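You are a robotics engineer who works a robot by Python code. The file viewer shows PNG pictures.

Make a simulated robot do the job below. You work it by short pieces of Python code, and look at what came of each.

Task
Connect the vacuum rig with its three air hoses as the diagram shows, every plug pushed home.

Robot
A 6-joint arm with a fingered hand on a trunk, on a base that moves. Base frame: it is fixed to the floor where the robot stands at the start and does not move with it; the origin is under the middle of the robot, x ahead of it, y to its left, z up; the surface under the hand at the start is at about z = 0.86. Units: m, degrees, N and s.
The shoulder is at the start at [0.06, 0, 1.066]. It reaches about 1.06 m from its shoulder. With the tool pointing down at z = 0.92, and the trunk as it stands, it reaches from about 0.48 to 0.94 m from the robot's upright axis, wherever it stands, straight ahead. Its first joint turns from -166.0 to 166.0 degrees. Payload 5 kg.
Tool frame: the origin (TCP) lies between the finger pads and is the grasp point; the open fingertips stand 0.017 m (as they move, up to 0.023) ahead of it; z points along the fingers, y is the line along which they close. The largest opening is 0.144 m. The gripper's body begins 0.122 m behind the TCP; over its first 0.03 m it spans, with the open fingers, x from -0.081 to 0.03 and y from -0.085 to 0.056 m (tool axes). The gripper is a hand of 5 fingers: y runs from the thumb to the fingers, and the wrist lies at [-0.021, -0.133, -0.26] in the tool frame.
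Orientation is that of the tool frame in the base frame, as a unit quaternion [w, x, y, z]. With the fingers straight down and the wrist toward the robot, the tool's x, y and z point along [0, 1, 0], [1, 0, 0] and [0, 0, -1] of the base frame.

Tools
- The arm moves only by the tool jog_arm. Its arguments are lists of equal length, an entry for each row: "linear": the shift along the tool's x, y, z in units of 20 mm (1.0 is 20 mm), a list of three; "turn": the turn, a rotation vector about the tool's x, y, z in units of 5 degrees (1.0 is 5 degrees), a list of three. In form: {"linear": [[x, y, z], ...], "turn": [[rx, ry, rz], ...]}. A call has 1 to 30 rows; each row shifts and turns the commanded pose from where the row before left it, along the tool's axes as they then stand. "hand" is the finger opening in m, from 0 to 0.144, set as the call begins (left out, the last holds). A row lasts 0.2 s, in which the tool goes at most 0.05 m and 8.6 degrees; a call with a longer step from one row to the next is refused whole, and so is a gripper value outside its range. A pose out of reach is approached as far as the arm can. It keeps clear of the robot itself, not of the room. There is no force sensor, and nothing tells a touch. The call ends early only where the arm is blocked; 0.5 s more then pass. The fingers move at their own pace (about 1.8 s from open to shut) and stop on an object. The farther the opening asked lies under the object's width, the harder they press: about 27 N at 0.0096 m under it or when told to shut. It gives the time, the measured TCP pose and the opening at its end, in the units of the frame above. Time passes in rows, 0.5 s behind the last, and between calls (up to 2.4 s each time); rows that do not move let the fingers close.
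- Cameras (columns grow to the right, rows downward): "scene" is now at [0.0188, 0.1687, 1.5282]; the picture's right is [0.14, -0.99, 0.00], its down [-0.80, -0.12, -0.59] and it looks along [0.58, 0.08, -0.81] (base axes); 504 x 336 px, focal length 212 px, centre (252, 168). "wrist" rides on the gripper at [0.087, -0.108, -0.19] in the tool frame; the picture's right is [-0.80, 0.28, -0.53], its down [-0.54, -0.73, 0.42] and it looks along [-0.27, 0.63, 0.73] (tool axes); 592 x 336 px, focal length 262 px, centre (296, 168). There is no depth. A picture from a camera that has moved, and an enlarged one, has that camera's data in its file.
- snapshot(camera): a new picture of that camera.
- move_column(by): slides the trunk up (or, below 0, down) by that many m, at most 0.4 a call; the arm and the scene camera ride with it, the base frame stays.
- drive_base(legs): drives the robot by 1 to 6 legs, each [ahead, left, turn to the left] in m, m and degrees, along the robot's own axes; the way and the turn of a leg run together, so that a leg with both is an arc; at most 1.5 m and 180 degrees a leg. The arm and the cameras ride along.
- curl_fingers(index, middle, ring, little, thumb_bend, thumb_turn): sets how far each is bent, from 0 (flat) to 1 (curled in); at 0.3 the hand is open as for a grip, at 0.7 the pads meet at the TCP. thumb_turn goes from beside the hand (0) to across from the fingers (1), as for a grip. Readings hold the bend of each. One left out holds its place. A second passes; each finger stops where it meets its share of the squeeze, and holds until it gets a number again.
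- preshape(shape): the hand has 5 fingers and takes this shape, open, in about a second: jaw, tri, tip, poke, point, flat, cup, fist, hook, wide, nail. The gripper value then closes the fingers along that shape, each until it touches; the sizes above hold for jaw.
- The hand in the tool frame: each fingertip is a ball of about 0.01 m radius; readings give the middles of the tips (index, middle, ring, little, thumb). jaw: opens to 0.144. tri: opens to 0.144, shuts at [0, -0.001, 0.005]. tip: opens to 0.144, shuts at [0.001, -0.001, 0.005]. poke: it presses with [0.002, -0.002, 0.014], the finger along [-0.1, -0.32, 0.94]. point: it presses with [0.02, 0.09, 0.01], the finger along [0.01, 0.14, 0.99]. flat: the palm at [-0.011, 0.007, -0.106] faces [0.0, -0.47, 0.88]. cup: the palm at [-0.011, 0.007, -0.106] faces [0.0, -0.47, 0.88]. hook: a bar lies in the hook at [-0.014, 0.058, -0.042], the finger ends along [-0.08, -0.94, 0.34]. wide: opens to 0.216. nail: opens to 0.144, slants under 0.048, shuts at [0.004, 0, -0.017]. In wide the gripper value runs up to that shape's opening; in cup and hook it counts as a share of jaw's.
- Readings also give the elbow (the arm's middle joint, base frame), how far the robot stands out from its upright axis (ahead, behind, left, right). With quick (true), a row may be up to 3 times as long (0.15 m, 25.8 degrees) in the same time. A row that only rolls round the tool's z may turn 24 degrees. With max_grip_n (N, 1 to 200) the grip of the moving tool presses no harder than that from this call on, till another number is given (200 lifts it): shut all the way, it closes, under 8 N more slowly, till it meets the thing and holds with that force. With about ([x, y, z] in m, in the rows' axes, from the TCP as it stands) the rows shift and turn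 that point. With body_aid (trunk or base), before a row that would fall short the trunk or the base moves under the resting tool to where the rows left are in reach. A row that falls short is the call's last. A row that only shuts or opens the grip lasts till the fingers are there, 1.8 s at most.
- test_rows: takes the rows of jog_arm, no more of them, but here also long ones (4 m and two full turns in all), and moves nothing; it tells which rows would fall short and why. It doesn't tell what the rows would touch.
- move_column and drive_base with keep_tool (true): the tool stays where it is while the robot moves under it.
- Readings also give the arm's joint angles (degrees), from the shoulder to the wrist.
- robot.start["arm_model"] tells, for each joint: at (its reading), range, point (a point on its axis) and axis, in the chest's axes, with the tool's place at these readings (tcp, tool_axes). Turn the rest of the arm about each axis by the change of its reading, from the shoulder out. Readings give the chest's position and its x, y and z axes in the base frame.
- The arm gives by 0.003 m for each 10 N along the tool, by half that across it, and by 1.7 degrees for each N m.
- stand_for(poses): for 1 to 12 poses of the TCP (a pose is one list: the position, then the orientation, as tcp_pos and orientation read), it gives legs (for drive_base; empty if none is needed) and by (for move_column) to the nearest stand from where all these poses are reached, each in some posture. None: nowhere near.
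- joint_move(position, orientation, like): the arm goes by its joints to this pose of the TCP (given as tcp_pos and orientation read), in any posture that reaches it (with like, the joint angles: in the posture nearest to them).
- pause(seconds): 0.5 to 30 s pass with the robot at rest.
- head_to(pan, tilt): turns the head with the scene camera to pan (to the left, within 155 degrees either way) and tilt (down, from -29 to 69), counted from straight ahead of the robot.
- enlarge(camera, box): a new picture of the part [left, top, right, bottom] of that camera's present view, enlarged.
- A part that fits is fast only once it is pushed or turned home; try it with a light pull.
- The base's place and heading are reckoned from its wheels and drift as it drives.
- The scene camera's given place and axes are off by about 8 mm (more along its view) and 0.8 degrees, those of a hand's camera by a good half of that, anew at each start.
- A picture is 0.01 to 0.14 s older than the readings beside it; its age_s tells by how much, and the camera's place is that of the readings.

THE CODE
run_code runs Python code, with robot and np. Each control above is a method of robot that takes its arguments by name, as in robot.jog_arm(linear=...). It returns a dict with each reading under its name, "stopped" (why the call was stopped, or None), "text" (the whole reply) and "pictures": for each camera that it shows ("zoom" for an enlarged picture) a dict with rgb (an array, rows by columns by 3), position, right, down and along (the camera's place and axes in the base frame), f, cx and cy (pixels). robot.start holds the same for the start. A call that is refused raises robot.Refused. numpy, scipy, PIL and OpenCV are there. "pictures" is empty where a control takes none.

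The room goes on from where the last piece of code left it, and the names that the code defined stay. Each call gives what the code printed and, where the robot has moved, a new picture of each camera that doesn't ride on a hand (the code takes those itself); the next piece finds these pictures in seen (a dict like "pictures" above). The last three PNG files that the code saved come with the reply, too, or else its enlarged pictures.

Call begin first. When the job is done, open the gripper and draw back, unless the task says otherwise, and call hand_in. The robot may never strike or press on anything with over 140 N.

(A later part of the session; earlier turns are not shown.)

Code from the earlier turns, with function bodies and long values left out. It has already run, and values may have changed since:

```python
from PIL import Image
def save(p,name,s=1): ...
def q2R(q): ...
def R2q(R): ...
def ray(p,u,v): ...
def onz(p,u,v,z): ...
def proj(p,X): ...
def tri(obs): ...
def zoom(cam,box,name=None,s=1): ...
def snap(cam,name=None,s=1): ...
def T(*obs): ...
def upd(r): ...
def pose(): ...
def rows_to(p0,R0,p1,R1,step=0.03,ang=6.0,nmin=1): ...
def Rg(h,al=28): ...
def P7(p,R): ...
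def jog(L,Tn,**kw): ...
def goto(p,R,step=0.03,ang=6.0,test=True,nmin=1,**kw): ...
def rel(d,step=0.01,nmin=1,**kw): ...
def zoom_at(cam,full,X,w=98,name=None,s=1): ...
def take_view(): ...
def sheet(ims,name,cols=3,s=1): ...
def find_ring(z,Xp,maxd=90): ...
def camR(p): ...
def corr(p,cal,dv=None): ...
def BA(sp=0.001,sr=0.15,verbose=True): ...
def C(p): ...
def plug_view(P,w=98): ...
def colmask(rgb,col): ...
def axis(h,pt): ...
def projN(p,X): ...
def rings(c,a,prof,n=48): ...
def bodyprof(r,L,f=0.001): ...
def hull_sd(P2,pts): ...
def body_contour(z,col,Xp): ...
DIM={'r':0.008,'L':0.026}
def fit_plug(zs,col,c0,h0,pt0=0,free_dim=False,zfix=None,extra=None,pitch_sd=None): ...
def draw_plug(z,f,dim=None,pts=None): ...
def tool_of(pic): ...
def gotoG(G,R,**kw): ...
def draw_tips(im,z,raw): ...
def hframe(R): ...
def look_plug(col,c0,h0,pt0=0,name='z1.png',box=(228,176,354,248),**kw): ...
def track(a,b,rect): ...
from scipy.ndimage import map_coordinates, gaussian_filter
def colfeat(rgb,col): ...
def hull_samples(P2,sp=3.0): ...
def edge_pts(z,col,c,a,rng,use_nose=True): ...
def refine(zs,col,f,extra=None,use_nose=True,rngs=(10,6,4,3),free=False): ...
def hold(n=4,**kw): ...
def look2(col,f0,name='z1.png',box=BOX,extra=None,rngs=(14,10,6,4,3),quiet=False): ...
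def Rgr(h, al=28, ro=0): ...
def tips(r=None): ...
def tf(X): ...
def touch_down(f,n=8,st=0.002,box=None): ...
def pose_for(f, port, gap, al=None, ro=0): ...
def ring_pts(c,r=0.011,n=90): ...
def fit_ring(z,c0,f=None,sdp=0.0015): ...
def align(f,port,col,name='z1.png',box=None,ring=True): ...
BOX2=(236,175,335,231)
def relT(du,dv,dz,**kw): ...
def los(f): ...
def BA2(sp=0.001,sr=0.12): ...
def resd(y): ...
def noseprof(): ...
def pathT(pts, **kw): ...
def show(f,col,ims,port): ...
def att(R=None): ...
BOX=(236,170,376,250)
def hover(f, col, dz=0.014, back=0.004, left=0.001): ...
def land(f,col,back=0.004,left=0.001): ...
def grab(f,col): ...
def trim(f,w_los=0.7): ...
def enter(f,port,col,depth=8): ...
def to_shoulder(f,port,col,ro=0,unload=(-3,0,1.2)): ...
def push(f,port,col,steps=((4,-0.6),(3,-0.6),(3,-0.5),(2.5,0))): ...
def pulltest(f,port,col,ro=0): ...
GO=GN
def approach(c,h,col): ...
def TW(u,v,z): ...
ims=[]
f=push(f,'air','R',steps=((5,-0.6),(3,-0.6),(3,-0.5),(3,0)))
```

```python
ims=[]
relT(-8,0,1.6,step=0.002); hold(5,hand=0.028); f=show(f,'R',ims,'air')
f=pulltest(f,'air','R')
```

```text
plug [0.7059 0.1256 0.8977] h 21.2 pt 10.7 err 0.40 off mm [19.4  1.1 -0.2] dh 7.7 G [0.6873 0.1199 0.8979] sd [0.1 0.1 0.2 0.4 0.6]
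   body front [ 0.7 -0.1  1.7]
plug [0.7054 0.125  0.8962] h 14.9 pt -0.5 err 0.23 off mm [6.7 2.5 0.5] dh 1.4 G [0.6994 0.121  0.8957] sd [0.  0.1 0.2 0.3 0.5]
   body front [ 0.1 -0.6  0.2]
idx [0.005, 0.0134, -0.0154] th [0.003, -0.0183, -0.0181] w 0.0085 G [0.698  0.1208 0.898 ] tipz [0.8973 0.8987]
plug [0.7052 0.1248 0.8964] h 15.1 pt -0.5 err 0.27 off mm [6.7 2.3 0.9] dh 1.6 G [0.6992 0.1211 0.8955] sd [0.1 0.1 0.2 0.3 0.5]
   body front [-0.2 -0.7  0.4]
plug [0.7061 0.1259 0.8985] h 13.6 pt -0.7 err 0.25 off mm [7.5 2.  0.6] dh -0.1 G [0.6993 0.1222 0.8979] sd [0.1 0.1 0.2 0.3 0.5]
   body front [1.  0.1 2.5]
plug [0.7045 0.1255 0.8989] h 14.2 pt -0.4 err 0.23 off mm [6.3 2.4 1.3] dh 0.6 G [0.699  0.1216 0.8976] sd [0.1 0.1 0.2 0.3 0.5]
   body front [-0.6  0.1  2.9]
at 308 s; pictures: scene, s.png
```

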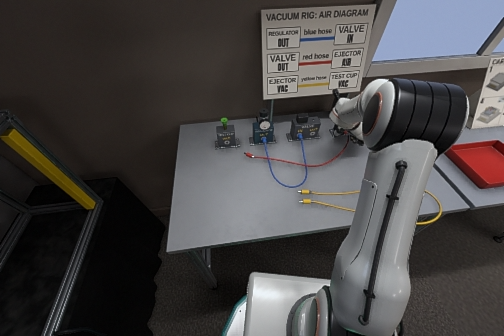

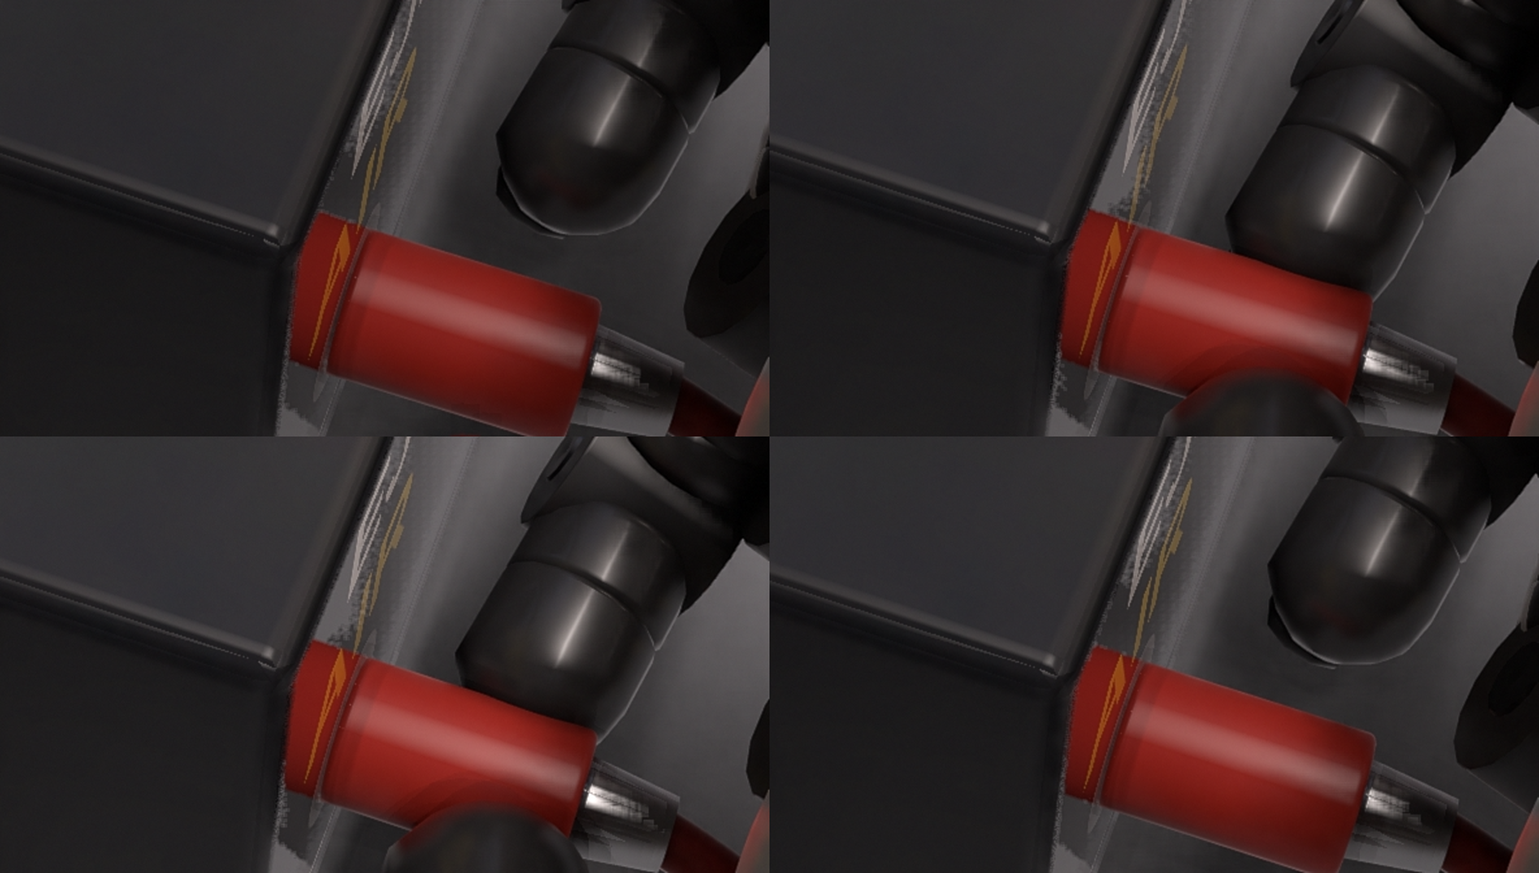

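```python
r=relT(-15,0,8,step=0.006); r=relT(-40,0,80,step=0.02)
zs=zoom('scene',[215,115,315,182],'z1.png',2)
r=gotoG(TW(-0.13,0.0,0.99),Rgr(70,15)); tips()
full=C(snap('wrist','w.png',2))
```

```text
idx [0.0025, 0.0263, -0.0167] th [0.0038, -0.026, -0.018] w 0.0312 G [0.4995 0.4549 0.99  ] tipz [0.9897 0.9909]
at 314 s; pictures: scene, z1.png, w.png
```

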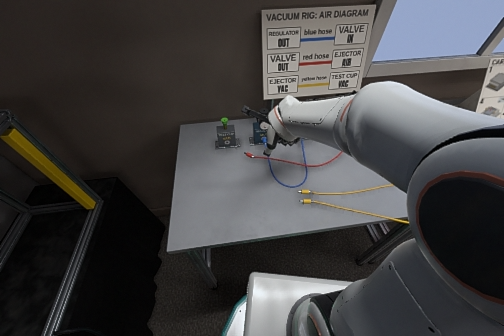

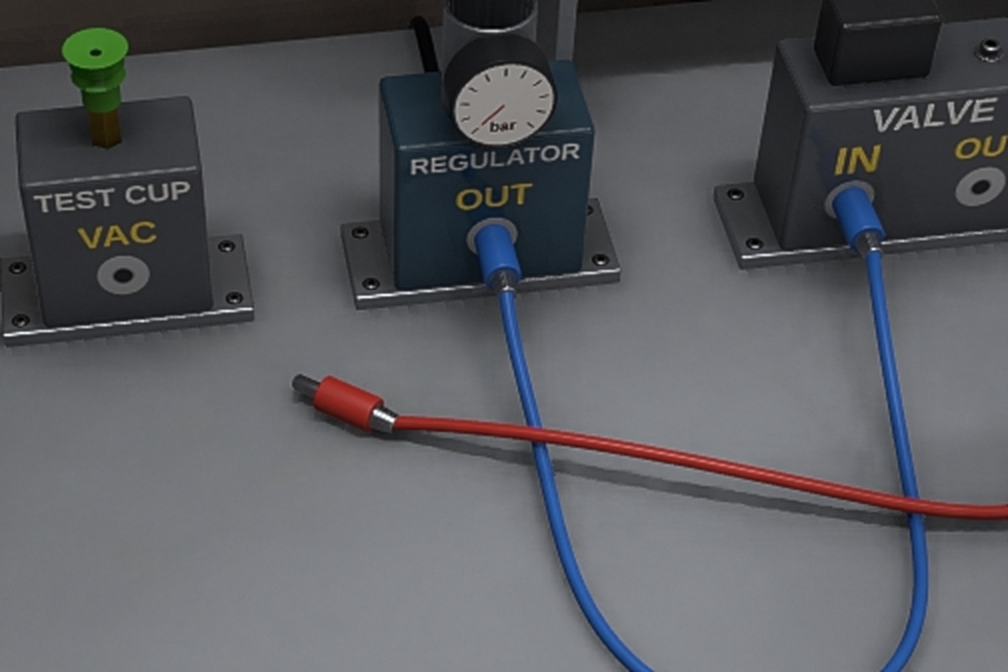

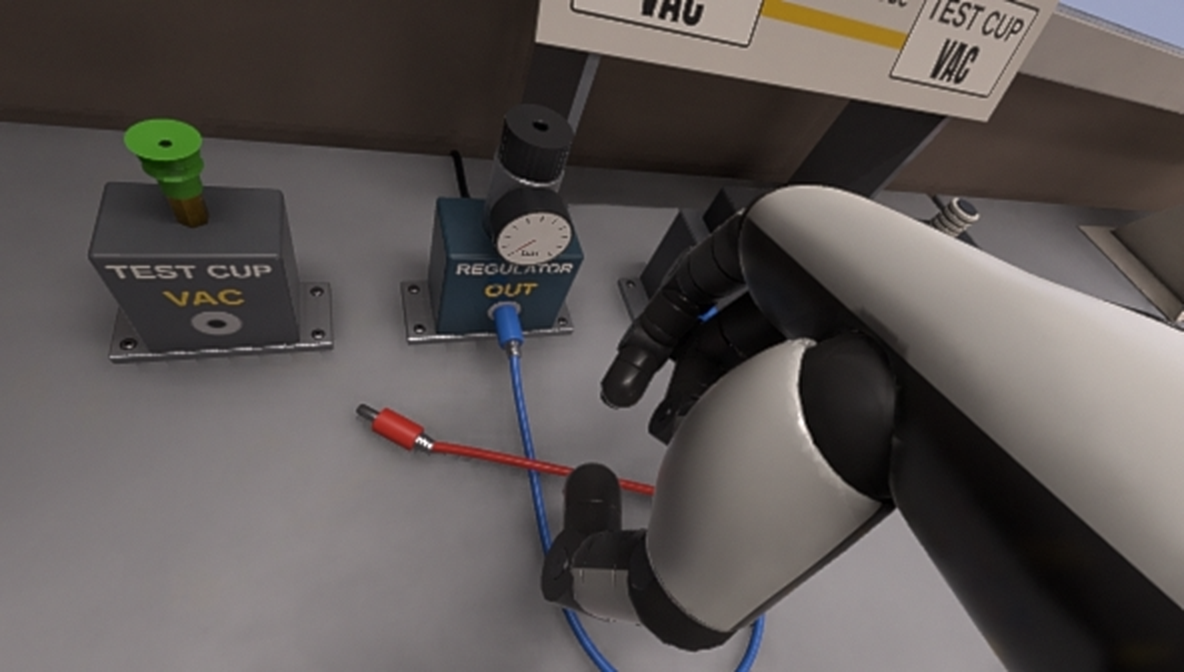

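```python
c0=onz(full,398/2,427/2,0.8685); z=C(zoom_at('wrist',full,c0)); g=refine([z],'R',fit_plug([z],'R',c0,70,0)); print(g['c'],tf(g['c']),g['h'],g['pt'],g['err'])
Image.fromarray(draw_plug(z,g)).resize((1184,672)).save('z1.png')
# scene camera offset from the known port, then the crossing point
for nm,(a,b) in {'cup':((122,274),(216,323)),'plug':((348,402),(398,427)),'cross':((537,434),(529,463)),'bluecone':((506,291),(515,354))}.items():
    X,e=tri([(zs,a[0]/2,a[1]/2),(full,b[0]/2,b[1]/2)]); print(nm,tf(X),np.round(e,1).tolist())
```

```text
[0.5483 0.5421 0.8668] [-0.0634  0.0723  0.8668] 65.37440181068582 0.246075683953532 0.14216394965648937
cup [-0.02    0.1553  0.9239] [[1.3, 1.0], [-1.3, -0.9]]
plug [-0.0721  0.0714  0.8888] [[-2.5, 0.1], [2.0, -0.0]]
cross [-0.1029 -0.0005  0.8878] [[-5.1, 2.2], [3.7, -1.4]]
bluecone [-0.0416  0.0009  0.9108] [[-4.1, 2.3], [3.0, -1.3]]
at 314 s; pictures: z1.png
```

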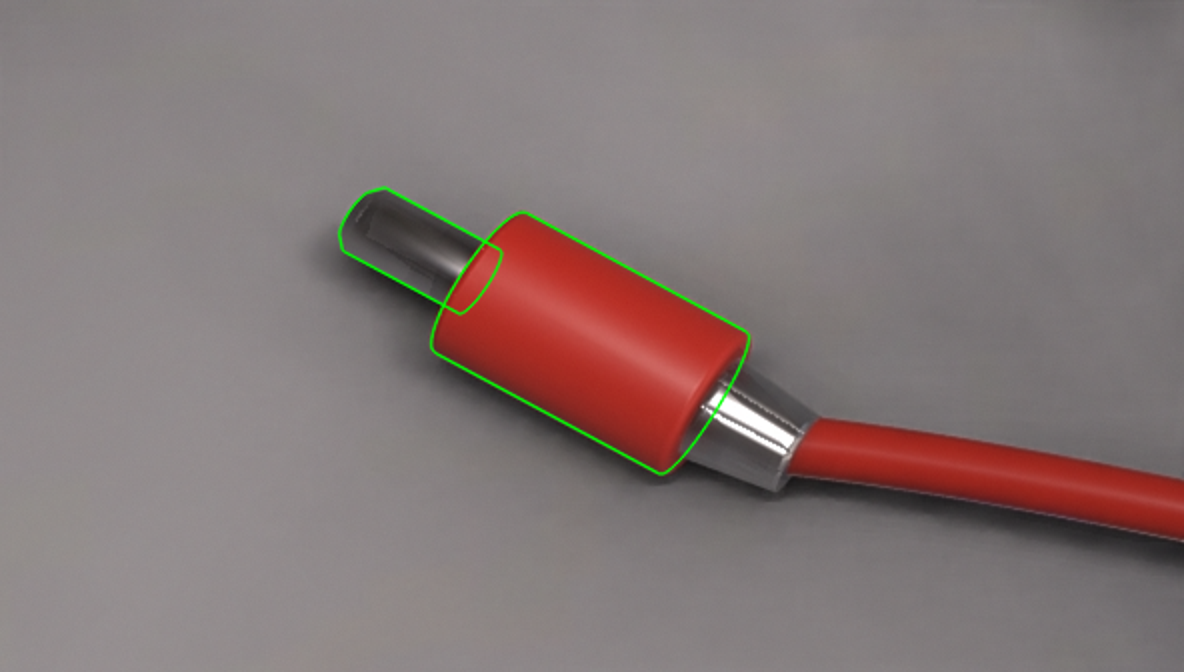

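```python
AL=22
o,d=ray(z,*proj(z,g['c'])); c=o+d*(0.8685-o[2])/d[2]
f=approach(c,g['h'],'R'); zoom('scene',[215,115,315,182],'z2.png',2);
```

```text
idx [0.0029, 0.0256, -0.0161] th [0.0038, -0.026, -0.018] w 0.0312 G [0.5461 0.5403 0.8998] tipz [0.8987 0.9008]
plug [0.5486 0.5421 0.8688] h 64.9 pt 0.1 err 0.03 off mm [  2.3  -1.2 -30. ] dh -0.7 G [0.5466 0.5406 0.8988] sd [0.2 0.1 0.5 0.3 0.6]
at 317 s; pictures: scene, w.png, z1.png, z2.png
```

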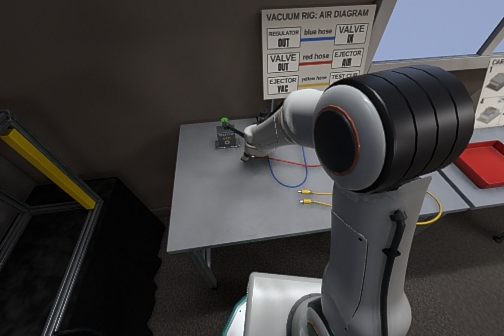

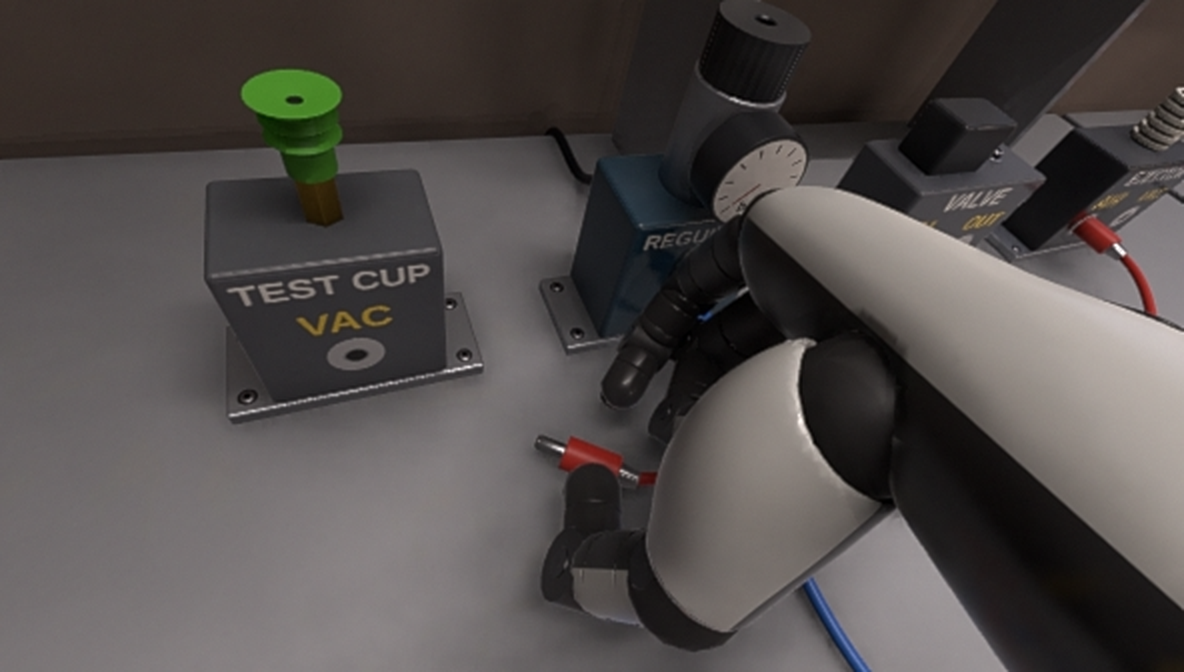

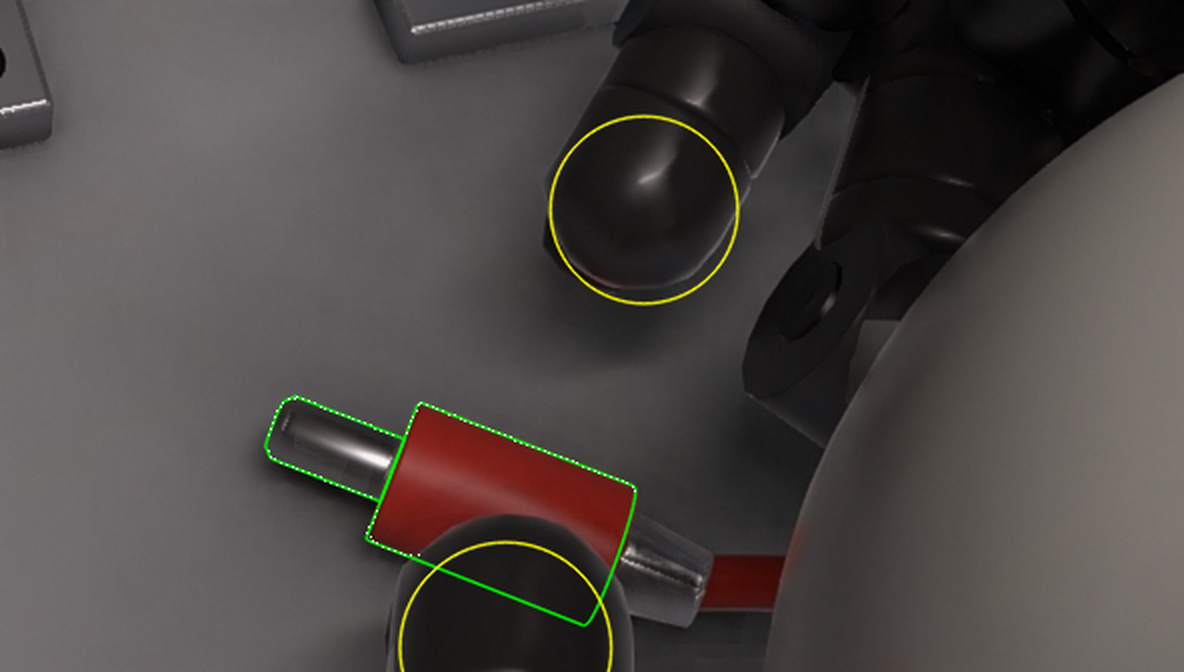

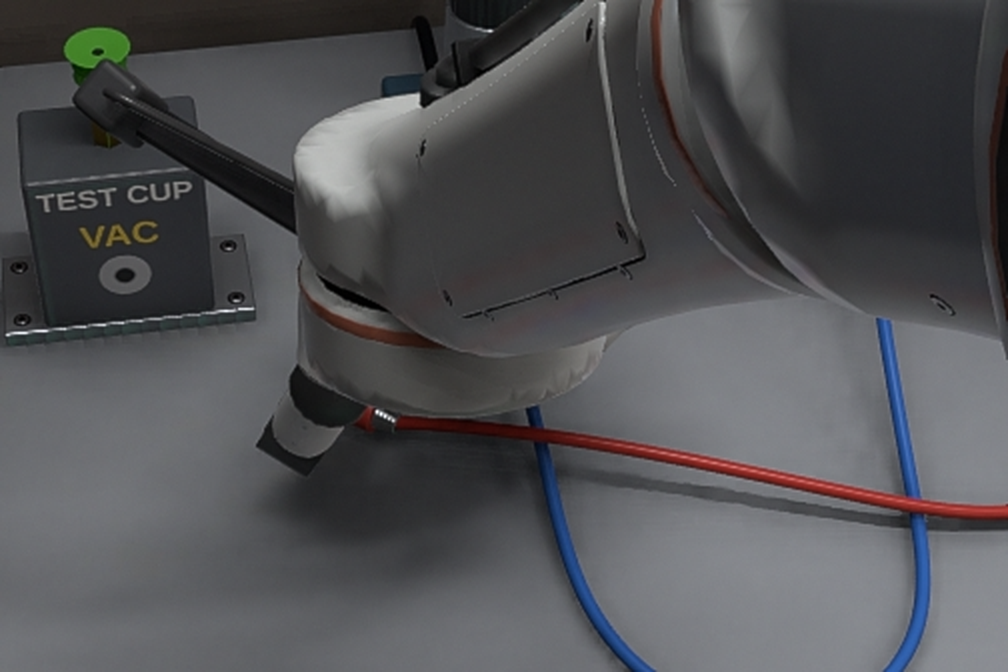

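```python
f=hover(f,'R',back=0.003); f=land(f,'R',back=0.003); zoom('scene',[215,115,315,182],'z3.png',2);
```

```text
idx [0.0029, 0.0256, -0.0161] th [0.0038, -0.026, -0.018] w 0.0312 G [0.5483 0.5382 0.8813] tipz [0.8804 0.8821]
plug [0.5489 0.542  0.8684] h 64.7 pt -0.5 err 0.16 off mm [  3.6   0.8 -13. ] dh -0.4 G [0.5481 0.5385 0.8814] sd [0.2 0.1 0.3 0.3 0.5]
off [  3.5564   0.8234 -12.9397]
idx [0.0029, 0.0256, -0.0161] th [0.0038, -0.026, -0.018] w 0.0313 G [0.5484 0.5382 0.8707] tipz [0.8698 0.8715]
plug [0.5569 0.5378 0.8691] h 65.0 pt -0.4 err 0.19 off mm [ 3.  -7.5 -2.1] dh -0.2 G [0.5488 0.5382 0.8712] sd [0.1 0.1 0.2 0.3 0.4]
at 320 s; pictures: scene, z1.png, z2.png, z3.png
```

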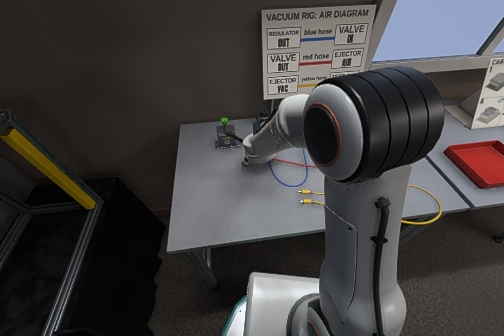

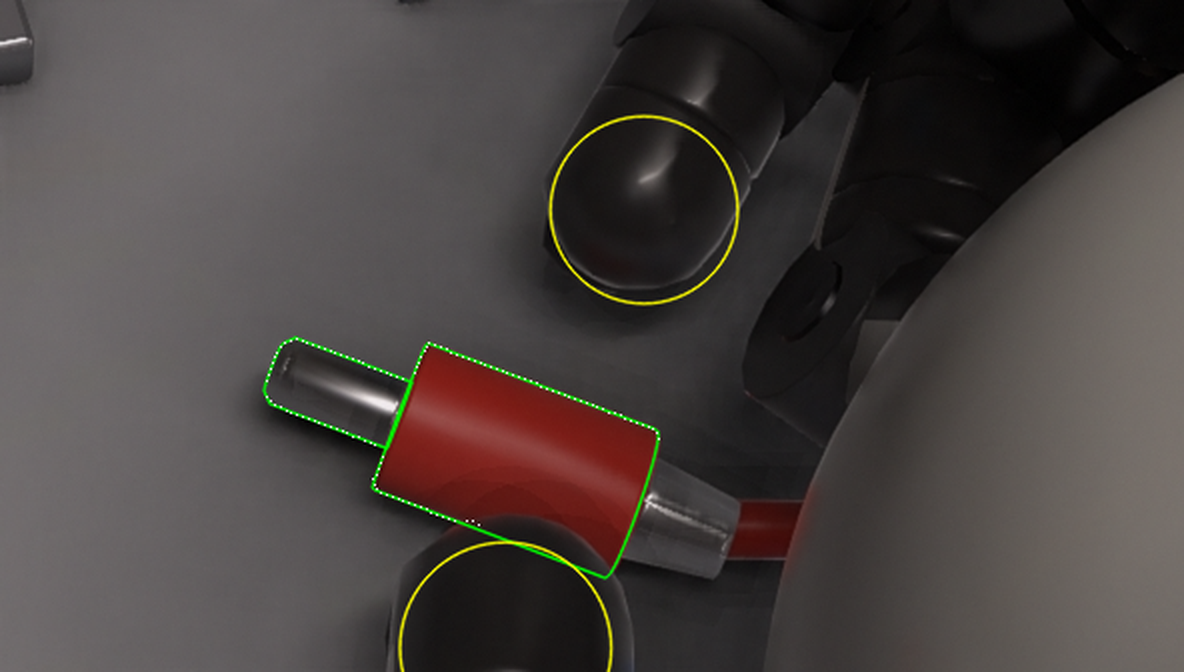

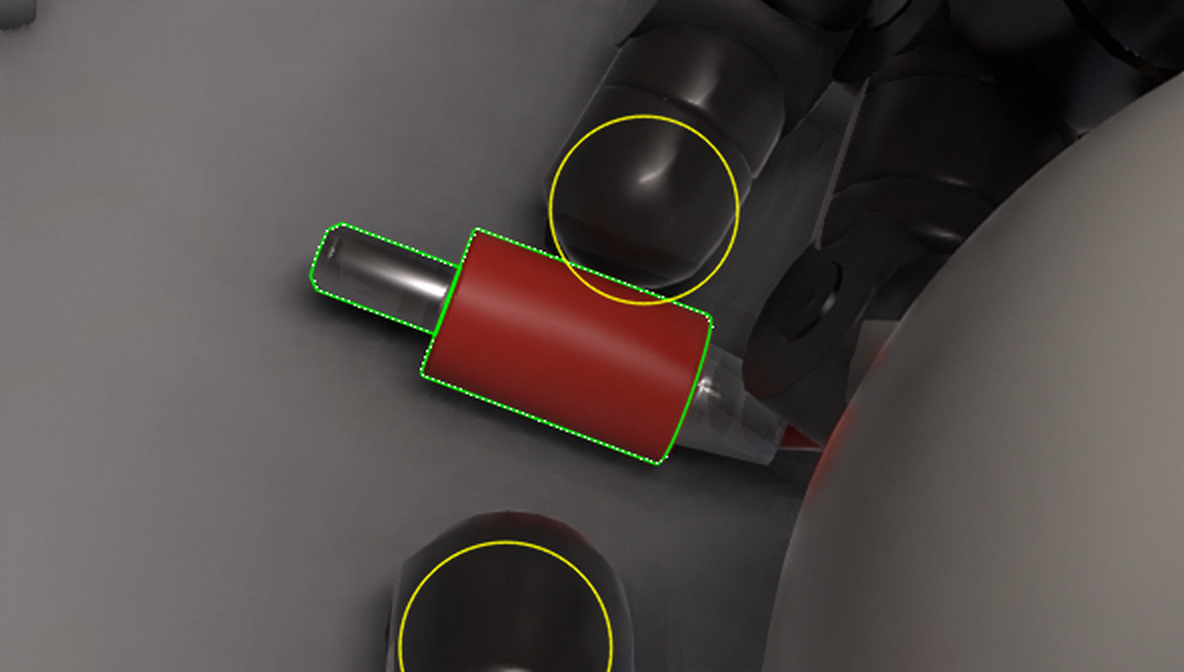

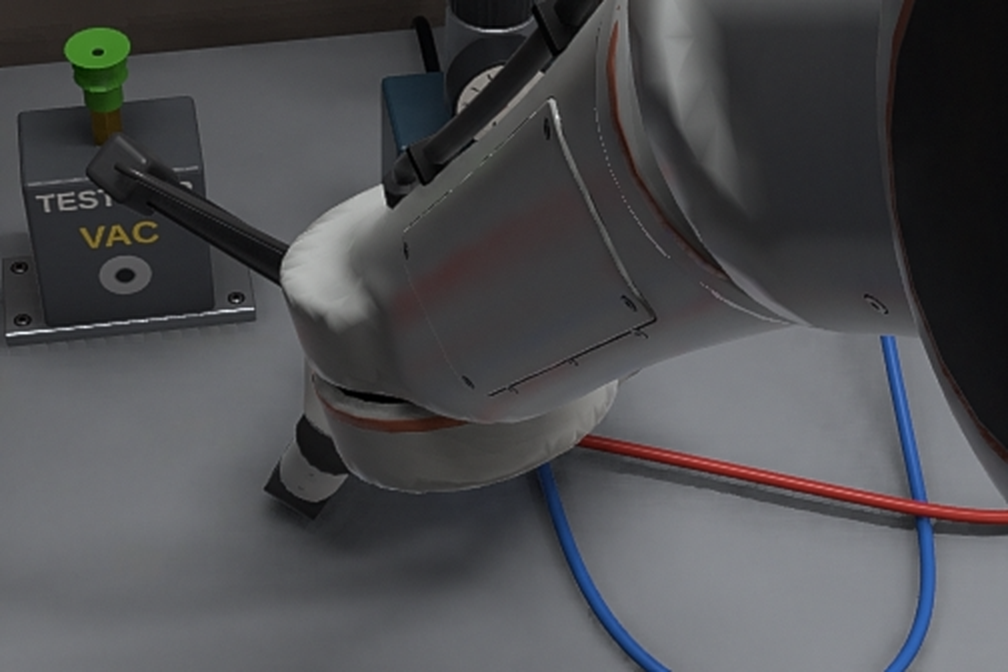

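```python
hold(9,hand=0.0,max_grip_n=5); hold(4,hand=0.0,max_grip_n=20); tips()
def relook(col,f,box=BOX2,name='z1.png'):
    raw=zoom('wrist',box); p,R=tool_of(raw); H=hframe(R); c0=p+R@GO+H@np.array([0.0035,0.001,-0.002]); h0=np.degrees(np.arctan2(H[1,0],H[0,0]))
    f0=fit_plug([C(raw)],col,c0,h0,0,zfix=c0[2],pitch_sd=0.3); return look2(col,f0,box=box,name=name,rngs=(20,14,10,6,4,3))
f=relook('R',f,name='z2.png')
rel([0,0,0.024],step=0.006); tips(); f=relook('R',f)
```

```text
idx [0.0057, 0.0126, -0.0164] th [0.0052, -0.0183, -0.0181] w 0.0089 G [0.5479 0.5379 0.8703] tipz [0.8706 0.8718]
plug [0.5465 0.5392 0.8705] h 72.1 pt -4.2 err 0.20 off mm [ 0.2  2.1 -0.3] dh 7.0 G [0.5483 0.5381 0.8708] sd [0.2 0.1 0.4 0.6 1. ]
idx [0.0038, 0.0123, -0.0155] th [0.0052, -0.0183, -0.0181] w 0.0079 G [0.5486 0.5363 0.8941] tipz [0.8929 0.8956]
plug [0.5456 0.5393 0.8934] h 72.3 pt -4.3 err 0.22 off mm [ 0.   2.3 -1.2] dh 7.2 G [0.5476 0.5383 0.8946] sd [0.2 0.1 0.4 0.6 1. ]
at 324 s; pictures: scene, z2.png, z1.png
```

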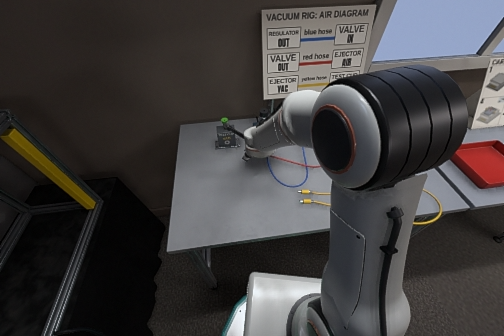

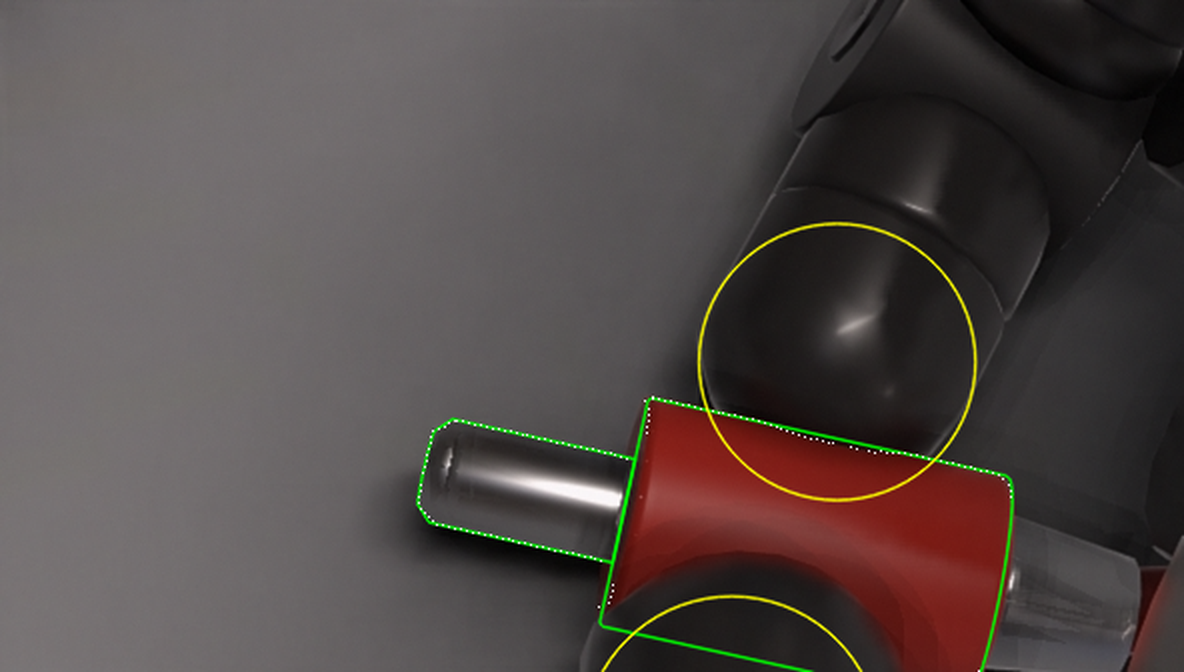

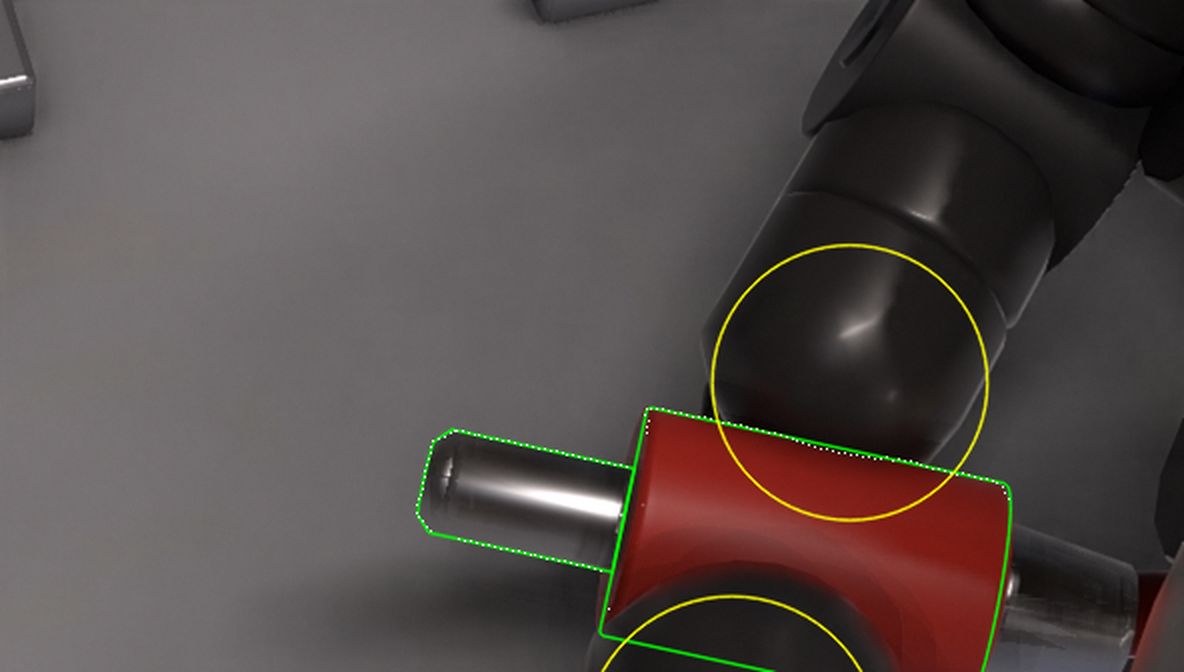

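```python
r=gotoG(TW(-0.10,0.05,0.94),Rgr(45,AL),step=0.01,ang=4); tips()
r=gotoG(TW(-0.11,-0.10,0.945),Rgr(10,AL,8),step=0.012,ang=4); tips()
r=gotoG(TW(-0.08,-0.22,0.93),Rgr(7,AL,20),step=0.012,ang=4); tips()
f=look2('R',f,box=BOX2,rngs=(20,14,10,6,4,3)); snap('wrist','w.png',2); zoom('scene',[230,110,400,223],'z3.png',2);
```

```text
goto err [-0.0008  0.0035 -0.0009] 0.219856974849204
idx [0.0055, 0.0127, -0.0151] th [0.0052, -0.0183, -0.0181] w 0.0078 G [0.5175 0.515  0.9391] tipz [0.9381 0.9407]
idx [0.005, 0.0129, -0.0153] th [0.0052, -0.0183, -0.0181] w 0.0072 G [0.5471 0.362  0.9456] tipz [0.9429 0.9497]
goto err [-0.0008  0.0036 -0.0014] 0.2574998566787894
idx [0.005, 0.0129, -0.0153] th [0.0052, -0.0183, -0.0181] w 0.0073 G [0.6025 0.2582 0.9286] tipz [0.9233 0.9365]
plug [0.6025 0.2596 0.9308] h 13.9 pt -1.1 err 0.38 off mm [-0.   3.2  1.6] dh 6.9 G [0.6029 0.2565 0.9291] sd [0.1 0.1 0.6 0.2 1. ]
at 333 s; pictures: scene, z1.png, w.png, z3.png
```

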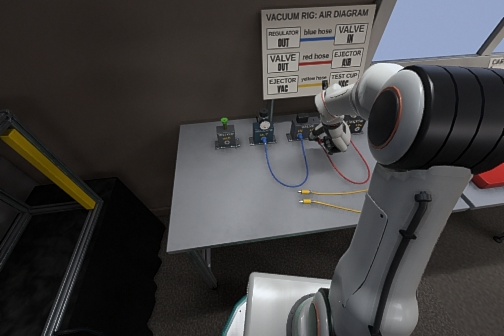

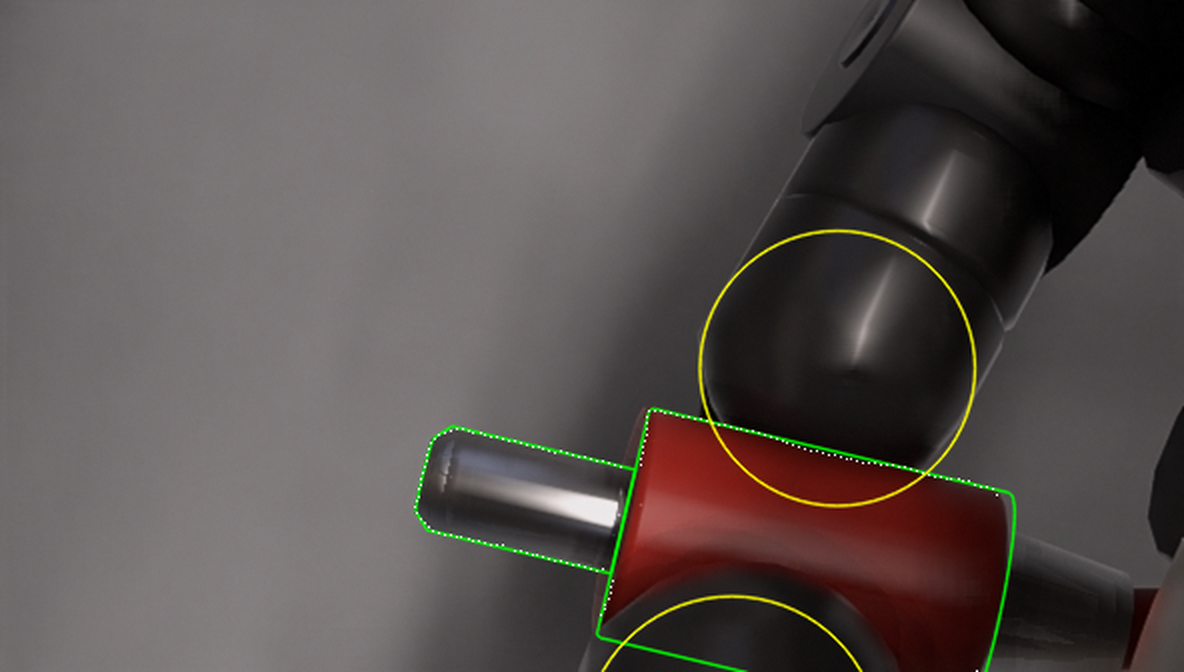

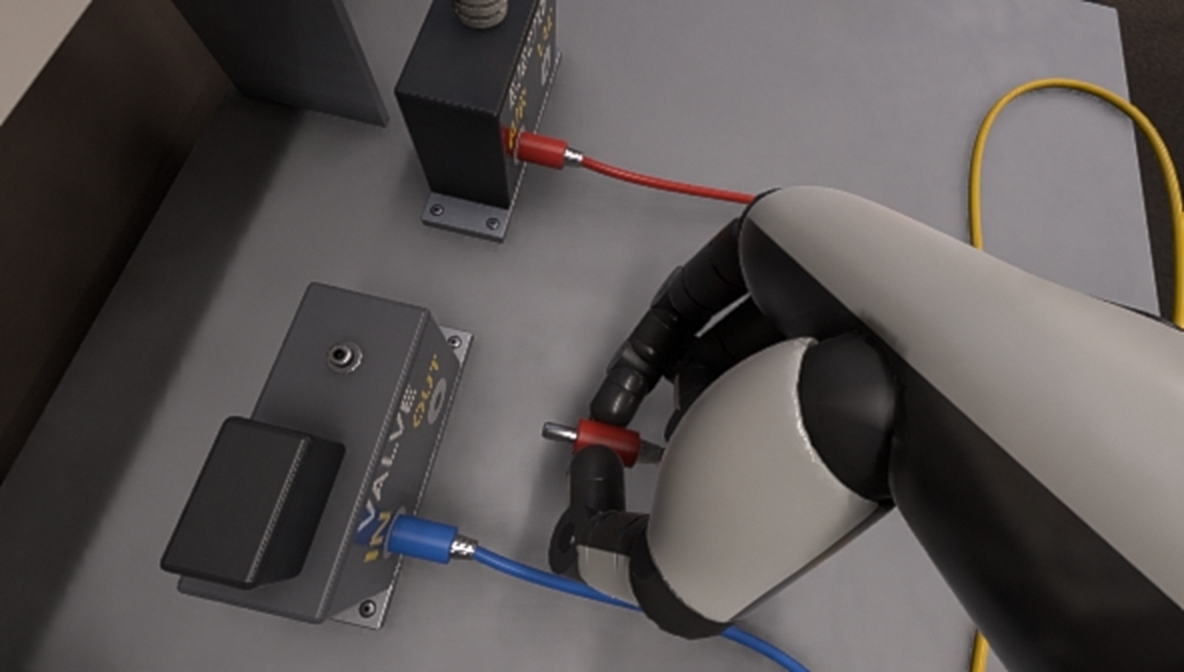

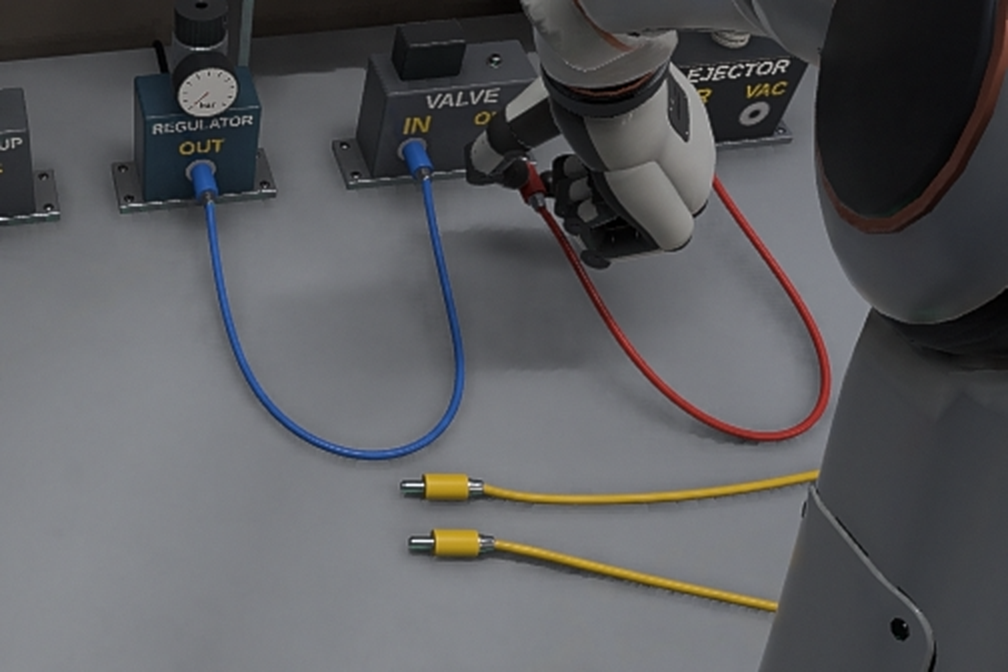

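```python
def edge_pts(z,col,c,a,rng,use_nose=True):
    F=colfeat(z['rgb'],col); Gy=gaussian_filter(z['rgb'].astype(np.float32).mean(2),0.8)
    Pb=projN(z,rings(c,a,bodyprof(DIM['r'],DIM['L']))); Pn=projN(z,rings(c,a,noseprof()))
    Pc=projN(z,rings(c,a,[(-DIM['L']/2,0.0062),(-DIM['L']/2-0.011,0.0045)]))
    t=np.arange(-rng,rng+0.01,0.25)
    def samp(I,pts,n): return map_coordinates(I,[pts[:,1,None]-0.5+n[:,1,None]*t,pts[:,0,None]-0.5+n[:,0,None]*t],order=1,mode='nearest')
    pts,n=hull_samples(Pb,2.0); ok=(hull_sd(Pn,pts)>3)&(hull_sd(Pc,pts)>3); pts,n=pts[ok],n[ok]
    ai=proj(z,c+a*0.01)-proj(z,c); ai/=np.linalg.norm(ai); front=(n@ai>0.7)&((z['position']-c-a*DIM['L']/2)@a>0.004)
    S=samp(F,pts,n); D=-np.gradient(S,axis=1)*4; j=D.argmax(1)
    for i in np.where(front)[0]:   # outermost clear edge
        pk=[k for k in range(1,len(t)-1) if D[i,k]>=D[i,k-1] and D[i,k]>=D[i,k+1] and D[i,k]>2.2 and S[i,k]>4]
        if pk: j[i]=pk[-1]
    E=pts+n*t[j][:,None]; inside=map_coordinates(F,[E[:,1]-0.5-3*n[:,1],E[:,0]-0.5-3*n[:,0]],order=1,mode='nearest')
    Dj=D[np.arange(len(j)),j]; ok=(j>0)&(j<len(t)-1)&np.where(front,(Dj>2.2)&(inside>8),(Dj>4)&(inside>15)); Eb=E[ok]
    En=np.zeros((0,2))
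    if use_nose:
        pts,n=hull_samples(Pn); ok=hull_sd(Pb,pts)>4; pts,n=pts[ok],n[ok]
        S=samp(Gy,pts,n); D=np.abs(np.gradient(S,axis=1)*4); j=(D*np.exp(-0.5*(t/(0.7*rng))**2)).argmax(1)
        ok=(D[np.arange(len(j)),j]>3)&(j>0)&(j<len(t)-1); En=(pts+n*t[j][:,None])[ok]
    return Eb,En
for pt0 in (0,3,-3):
    g=look2('R',dict(c=f['c'],h=f['h'],pt=pt0),box=BOX2,rngs=(14,10,6,4,3))
f=g
```

```text
plug [0.603  0.259  0.9262] h 15.2 pt 5.1 err 0.29 off mm [ 0.4  2.5 -3. ] dh 8.2 G [0.6029 0.2565 0.9291] sd [0.  0.  0.2 0.1 0.4]
plug [0.603  0.259  0.9261] h 15.1 pt 5.0 err 0.30 off mm [ 0.4  2.5 -3. ] dh 8.2 G [0.6029 0.2565 0.9291] sd [0.  0.  0.2 0.1 0.4]
plug [0.6024 0.2599 0.9325] h 13.8 pt -1.1 err 0.42 off mm [-0.1  3.5  3.3] dh 6.8 G [0.6029 0.2565 0.9291] sd [0.1 0.1 0.7 0.2 0.8]
at 333 s; pictures: z1.png
```

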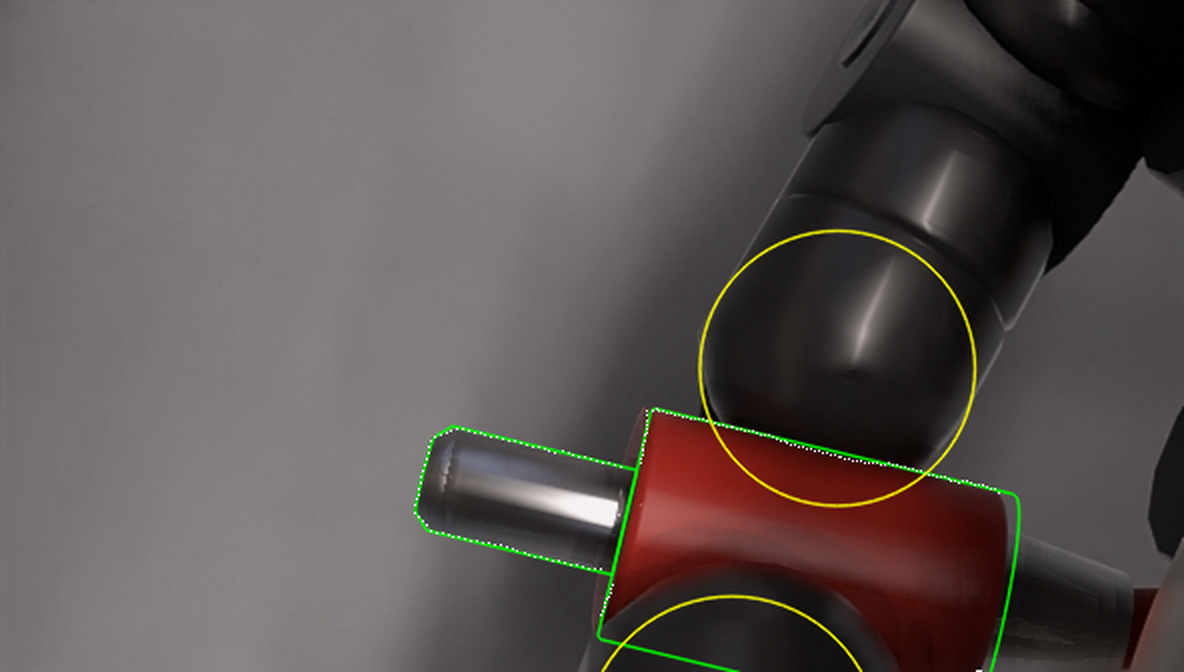

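```python
r=gotoG(TW(-0.085,-0.255,0.895),Rgr(7,AL,0),step=0.008,ang=3)
r=gotoG(TW(-0.085,-0.255,0.8725),Rgr(7,AL,0),step=0.005); tips()
hold(5,hand=0.032); AL=26
raw=zoom('wrist',BOX); p,R=tool_of(raw); c=p+R@GO; c[2]=0.8685
f=look2('R',fit_plug([C(raw)],'R',c,14,0,zfix=0.8685,pitch_sd=0.3),box=BOX,name='z3.png')
rel([0,0,0.012],step=0.005)
f=hover(f,'R',back=0.005)
```

```text
idx [0.005, 0.0129, -0.0153] th [0.0039, -0.0174, -0.0169] w 0.0074 G [0.6067 0.2199 0.8743] tipz [0.8733 0.8743]
plug [0.6093 0.2161 0.8697] h 10.8 pt -2.8 err 0.20 off mm [ 1.5 -4.2 -3.2] dh 4.1 G [0.6073 0.2201 0.8729] sd [0.  0.1 0.2 0.6 1.1]
idx [0.0028, 0.027, -0.0162] th [0.0025, -0.0274, -0.0181] w 0.0331 G [0.6041 0.2122 0.8844] tipz [0.8834 0.885 ]
plug [0.6086 0.2149 0.8688] h 12.3 pt -0.4 err 0.19 off mm [  4.2   3.1 -13.5] dh 1.5 G [0.6051 0.2111 0.8822] sd [0.1 0.2 0.3 0.2 0.4]
at 340 s; pictures: scene, z3.png, z1.png
```

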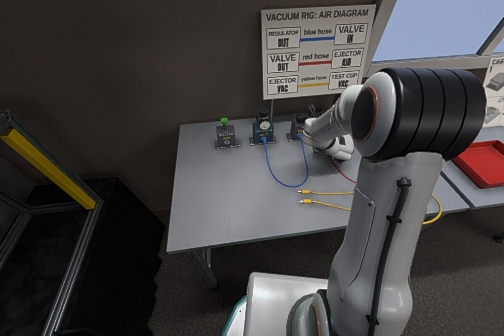

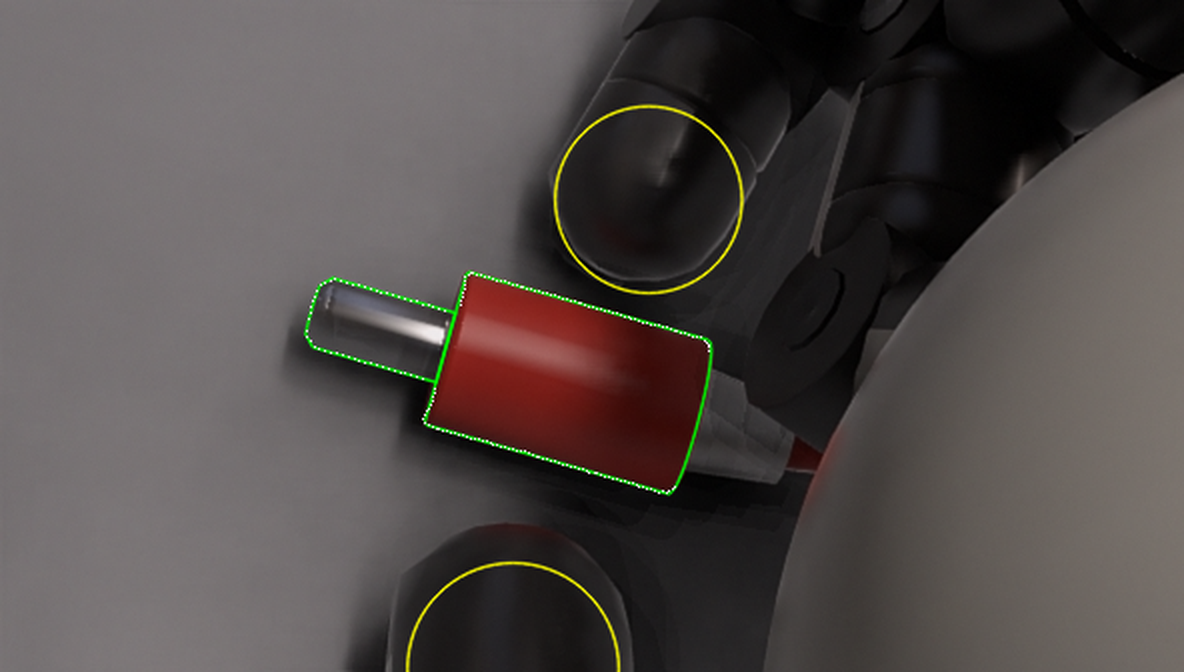

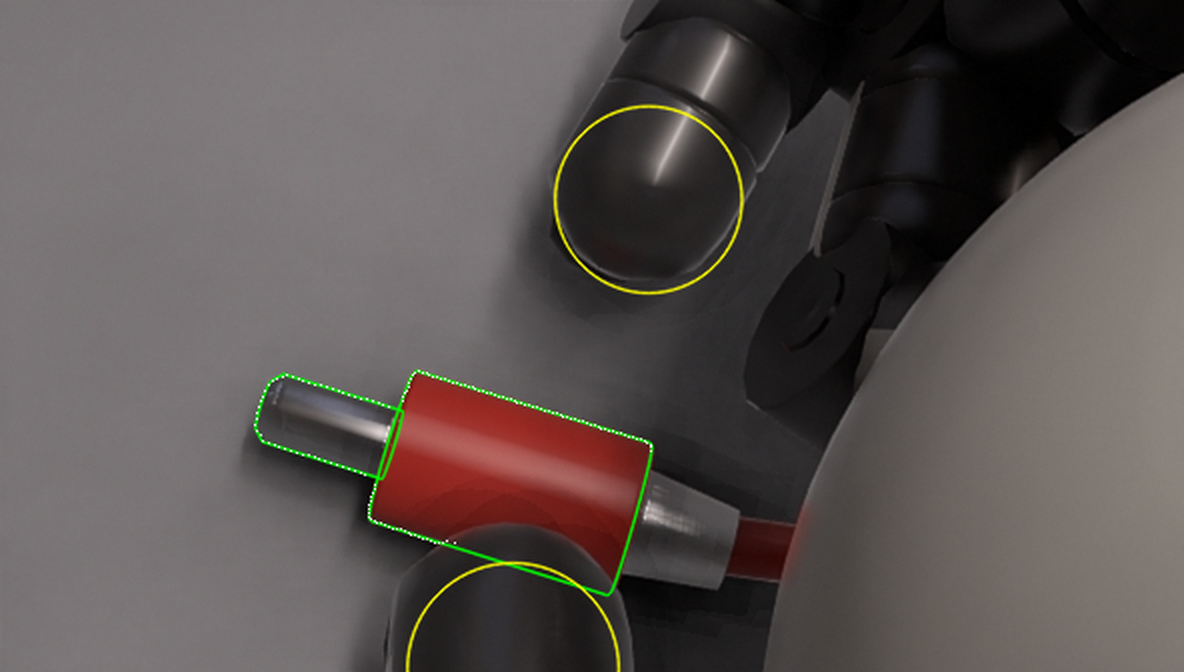

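```python
f=land(f,'R',back=0.0045); f=grab(f,'R')
```

```text
off [  4.2088   2.9414 -13.7192]
idx [0.0028, 0.027, -0.0162] th [0.0025, -0.0274, -0.0181] w 0.0332 G [0.6043 0.2137 0.8716] tipz [0.8707 0.8721]
plug [0.6095 0.217  0.8695] h 11.7 pt -0.8 err 0.23 off mm [ 4.8  1.6 -1.2] dh 0.9 G [0.6051 0.2145 0.8707] sd [0.  0.1 0.2 0.2 0.4]
idx [0.0045, 0.0145, -0.017] th [0.0039, -0.0141, -0.0198] w 0.0131 G [0.6049 0.2155 0.8698] tipz [0.8703 0.8725]
idx [0.0049, 0.0161, -0.016] th [0.0032, -0.0155, -0.0183] w 0.0104 G [0.6039 0.2136 0.8907] tipz [0.8904 0.8917]
plug [0.6111 0.2156 0.888 ] h 14.5 pt -0.4 err 0.24 off mm [ 5.3 -0.5 -2.2] dh 3.7 G [0.6057 0.2151 0.8902] sd [0.1 0.1 0.2 0.1 0.2]
at 346 s; pictures: scene, z2.png, z1.png
```

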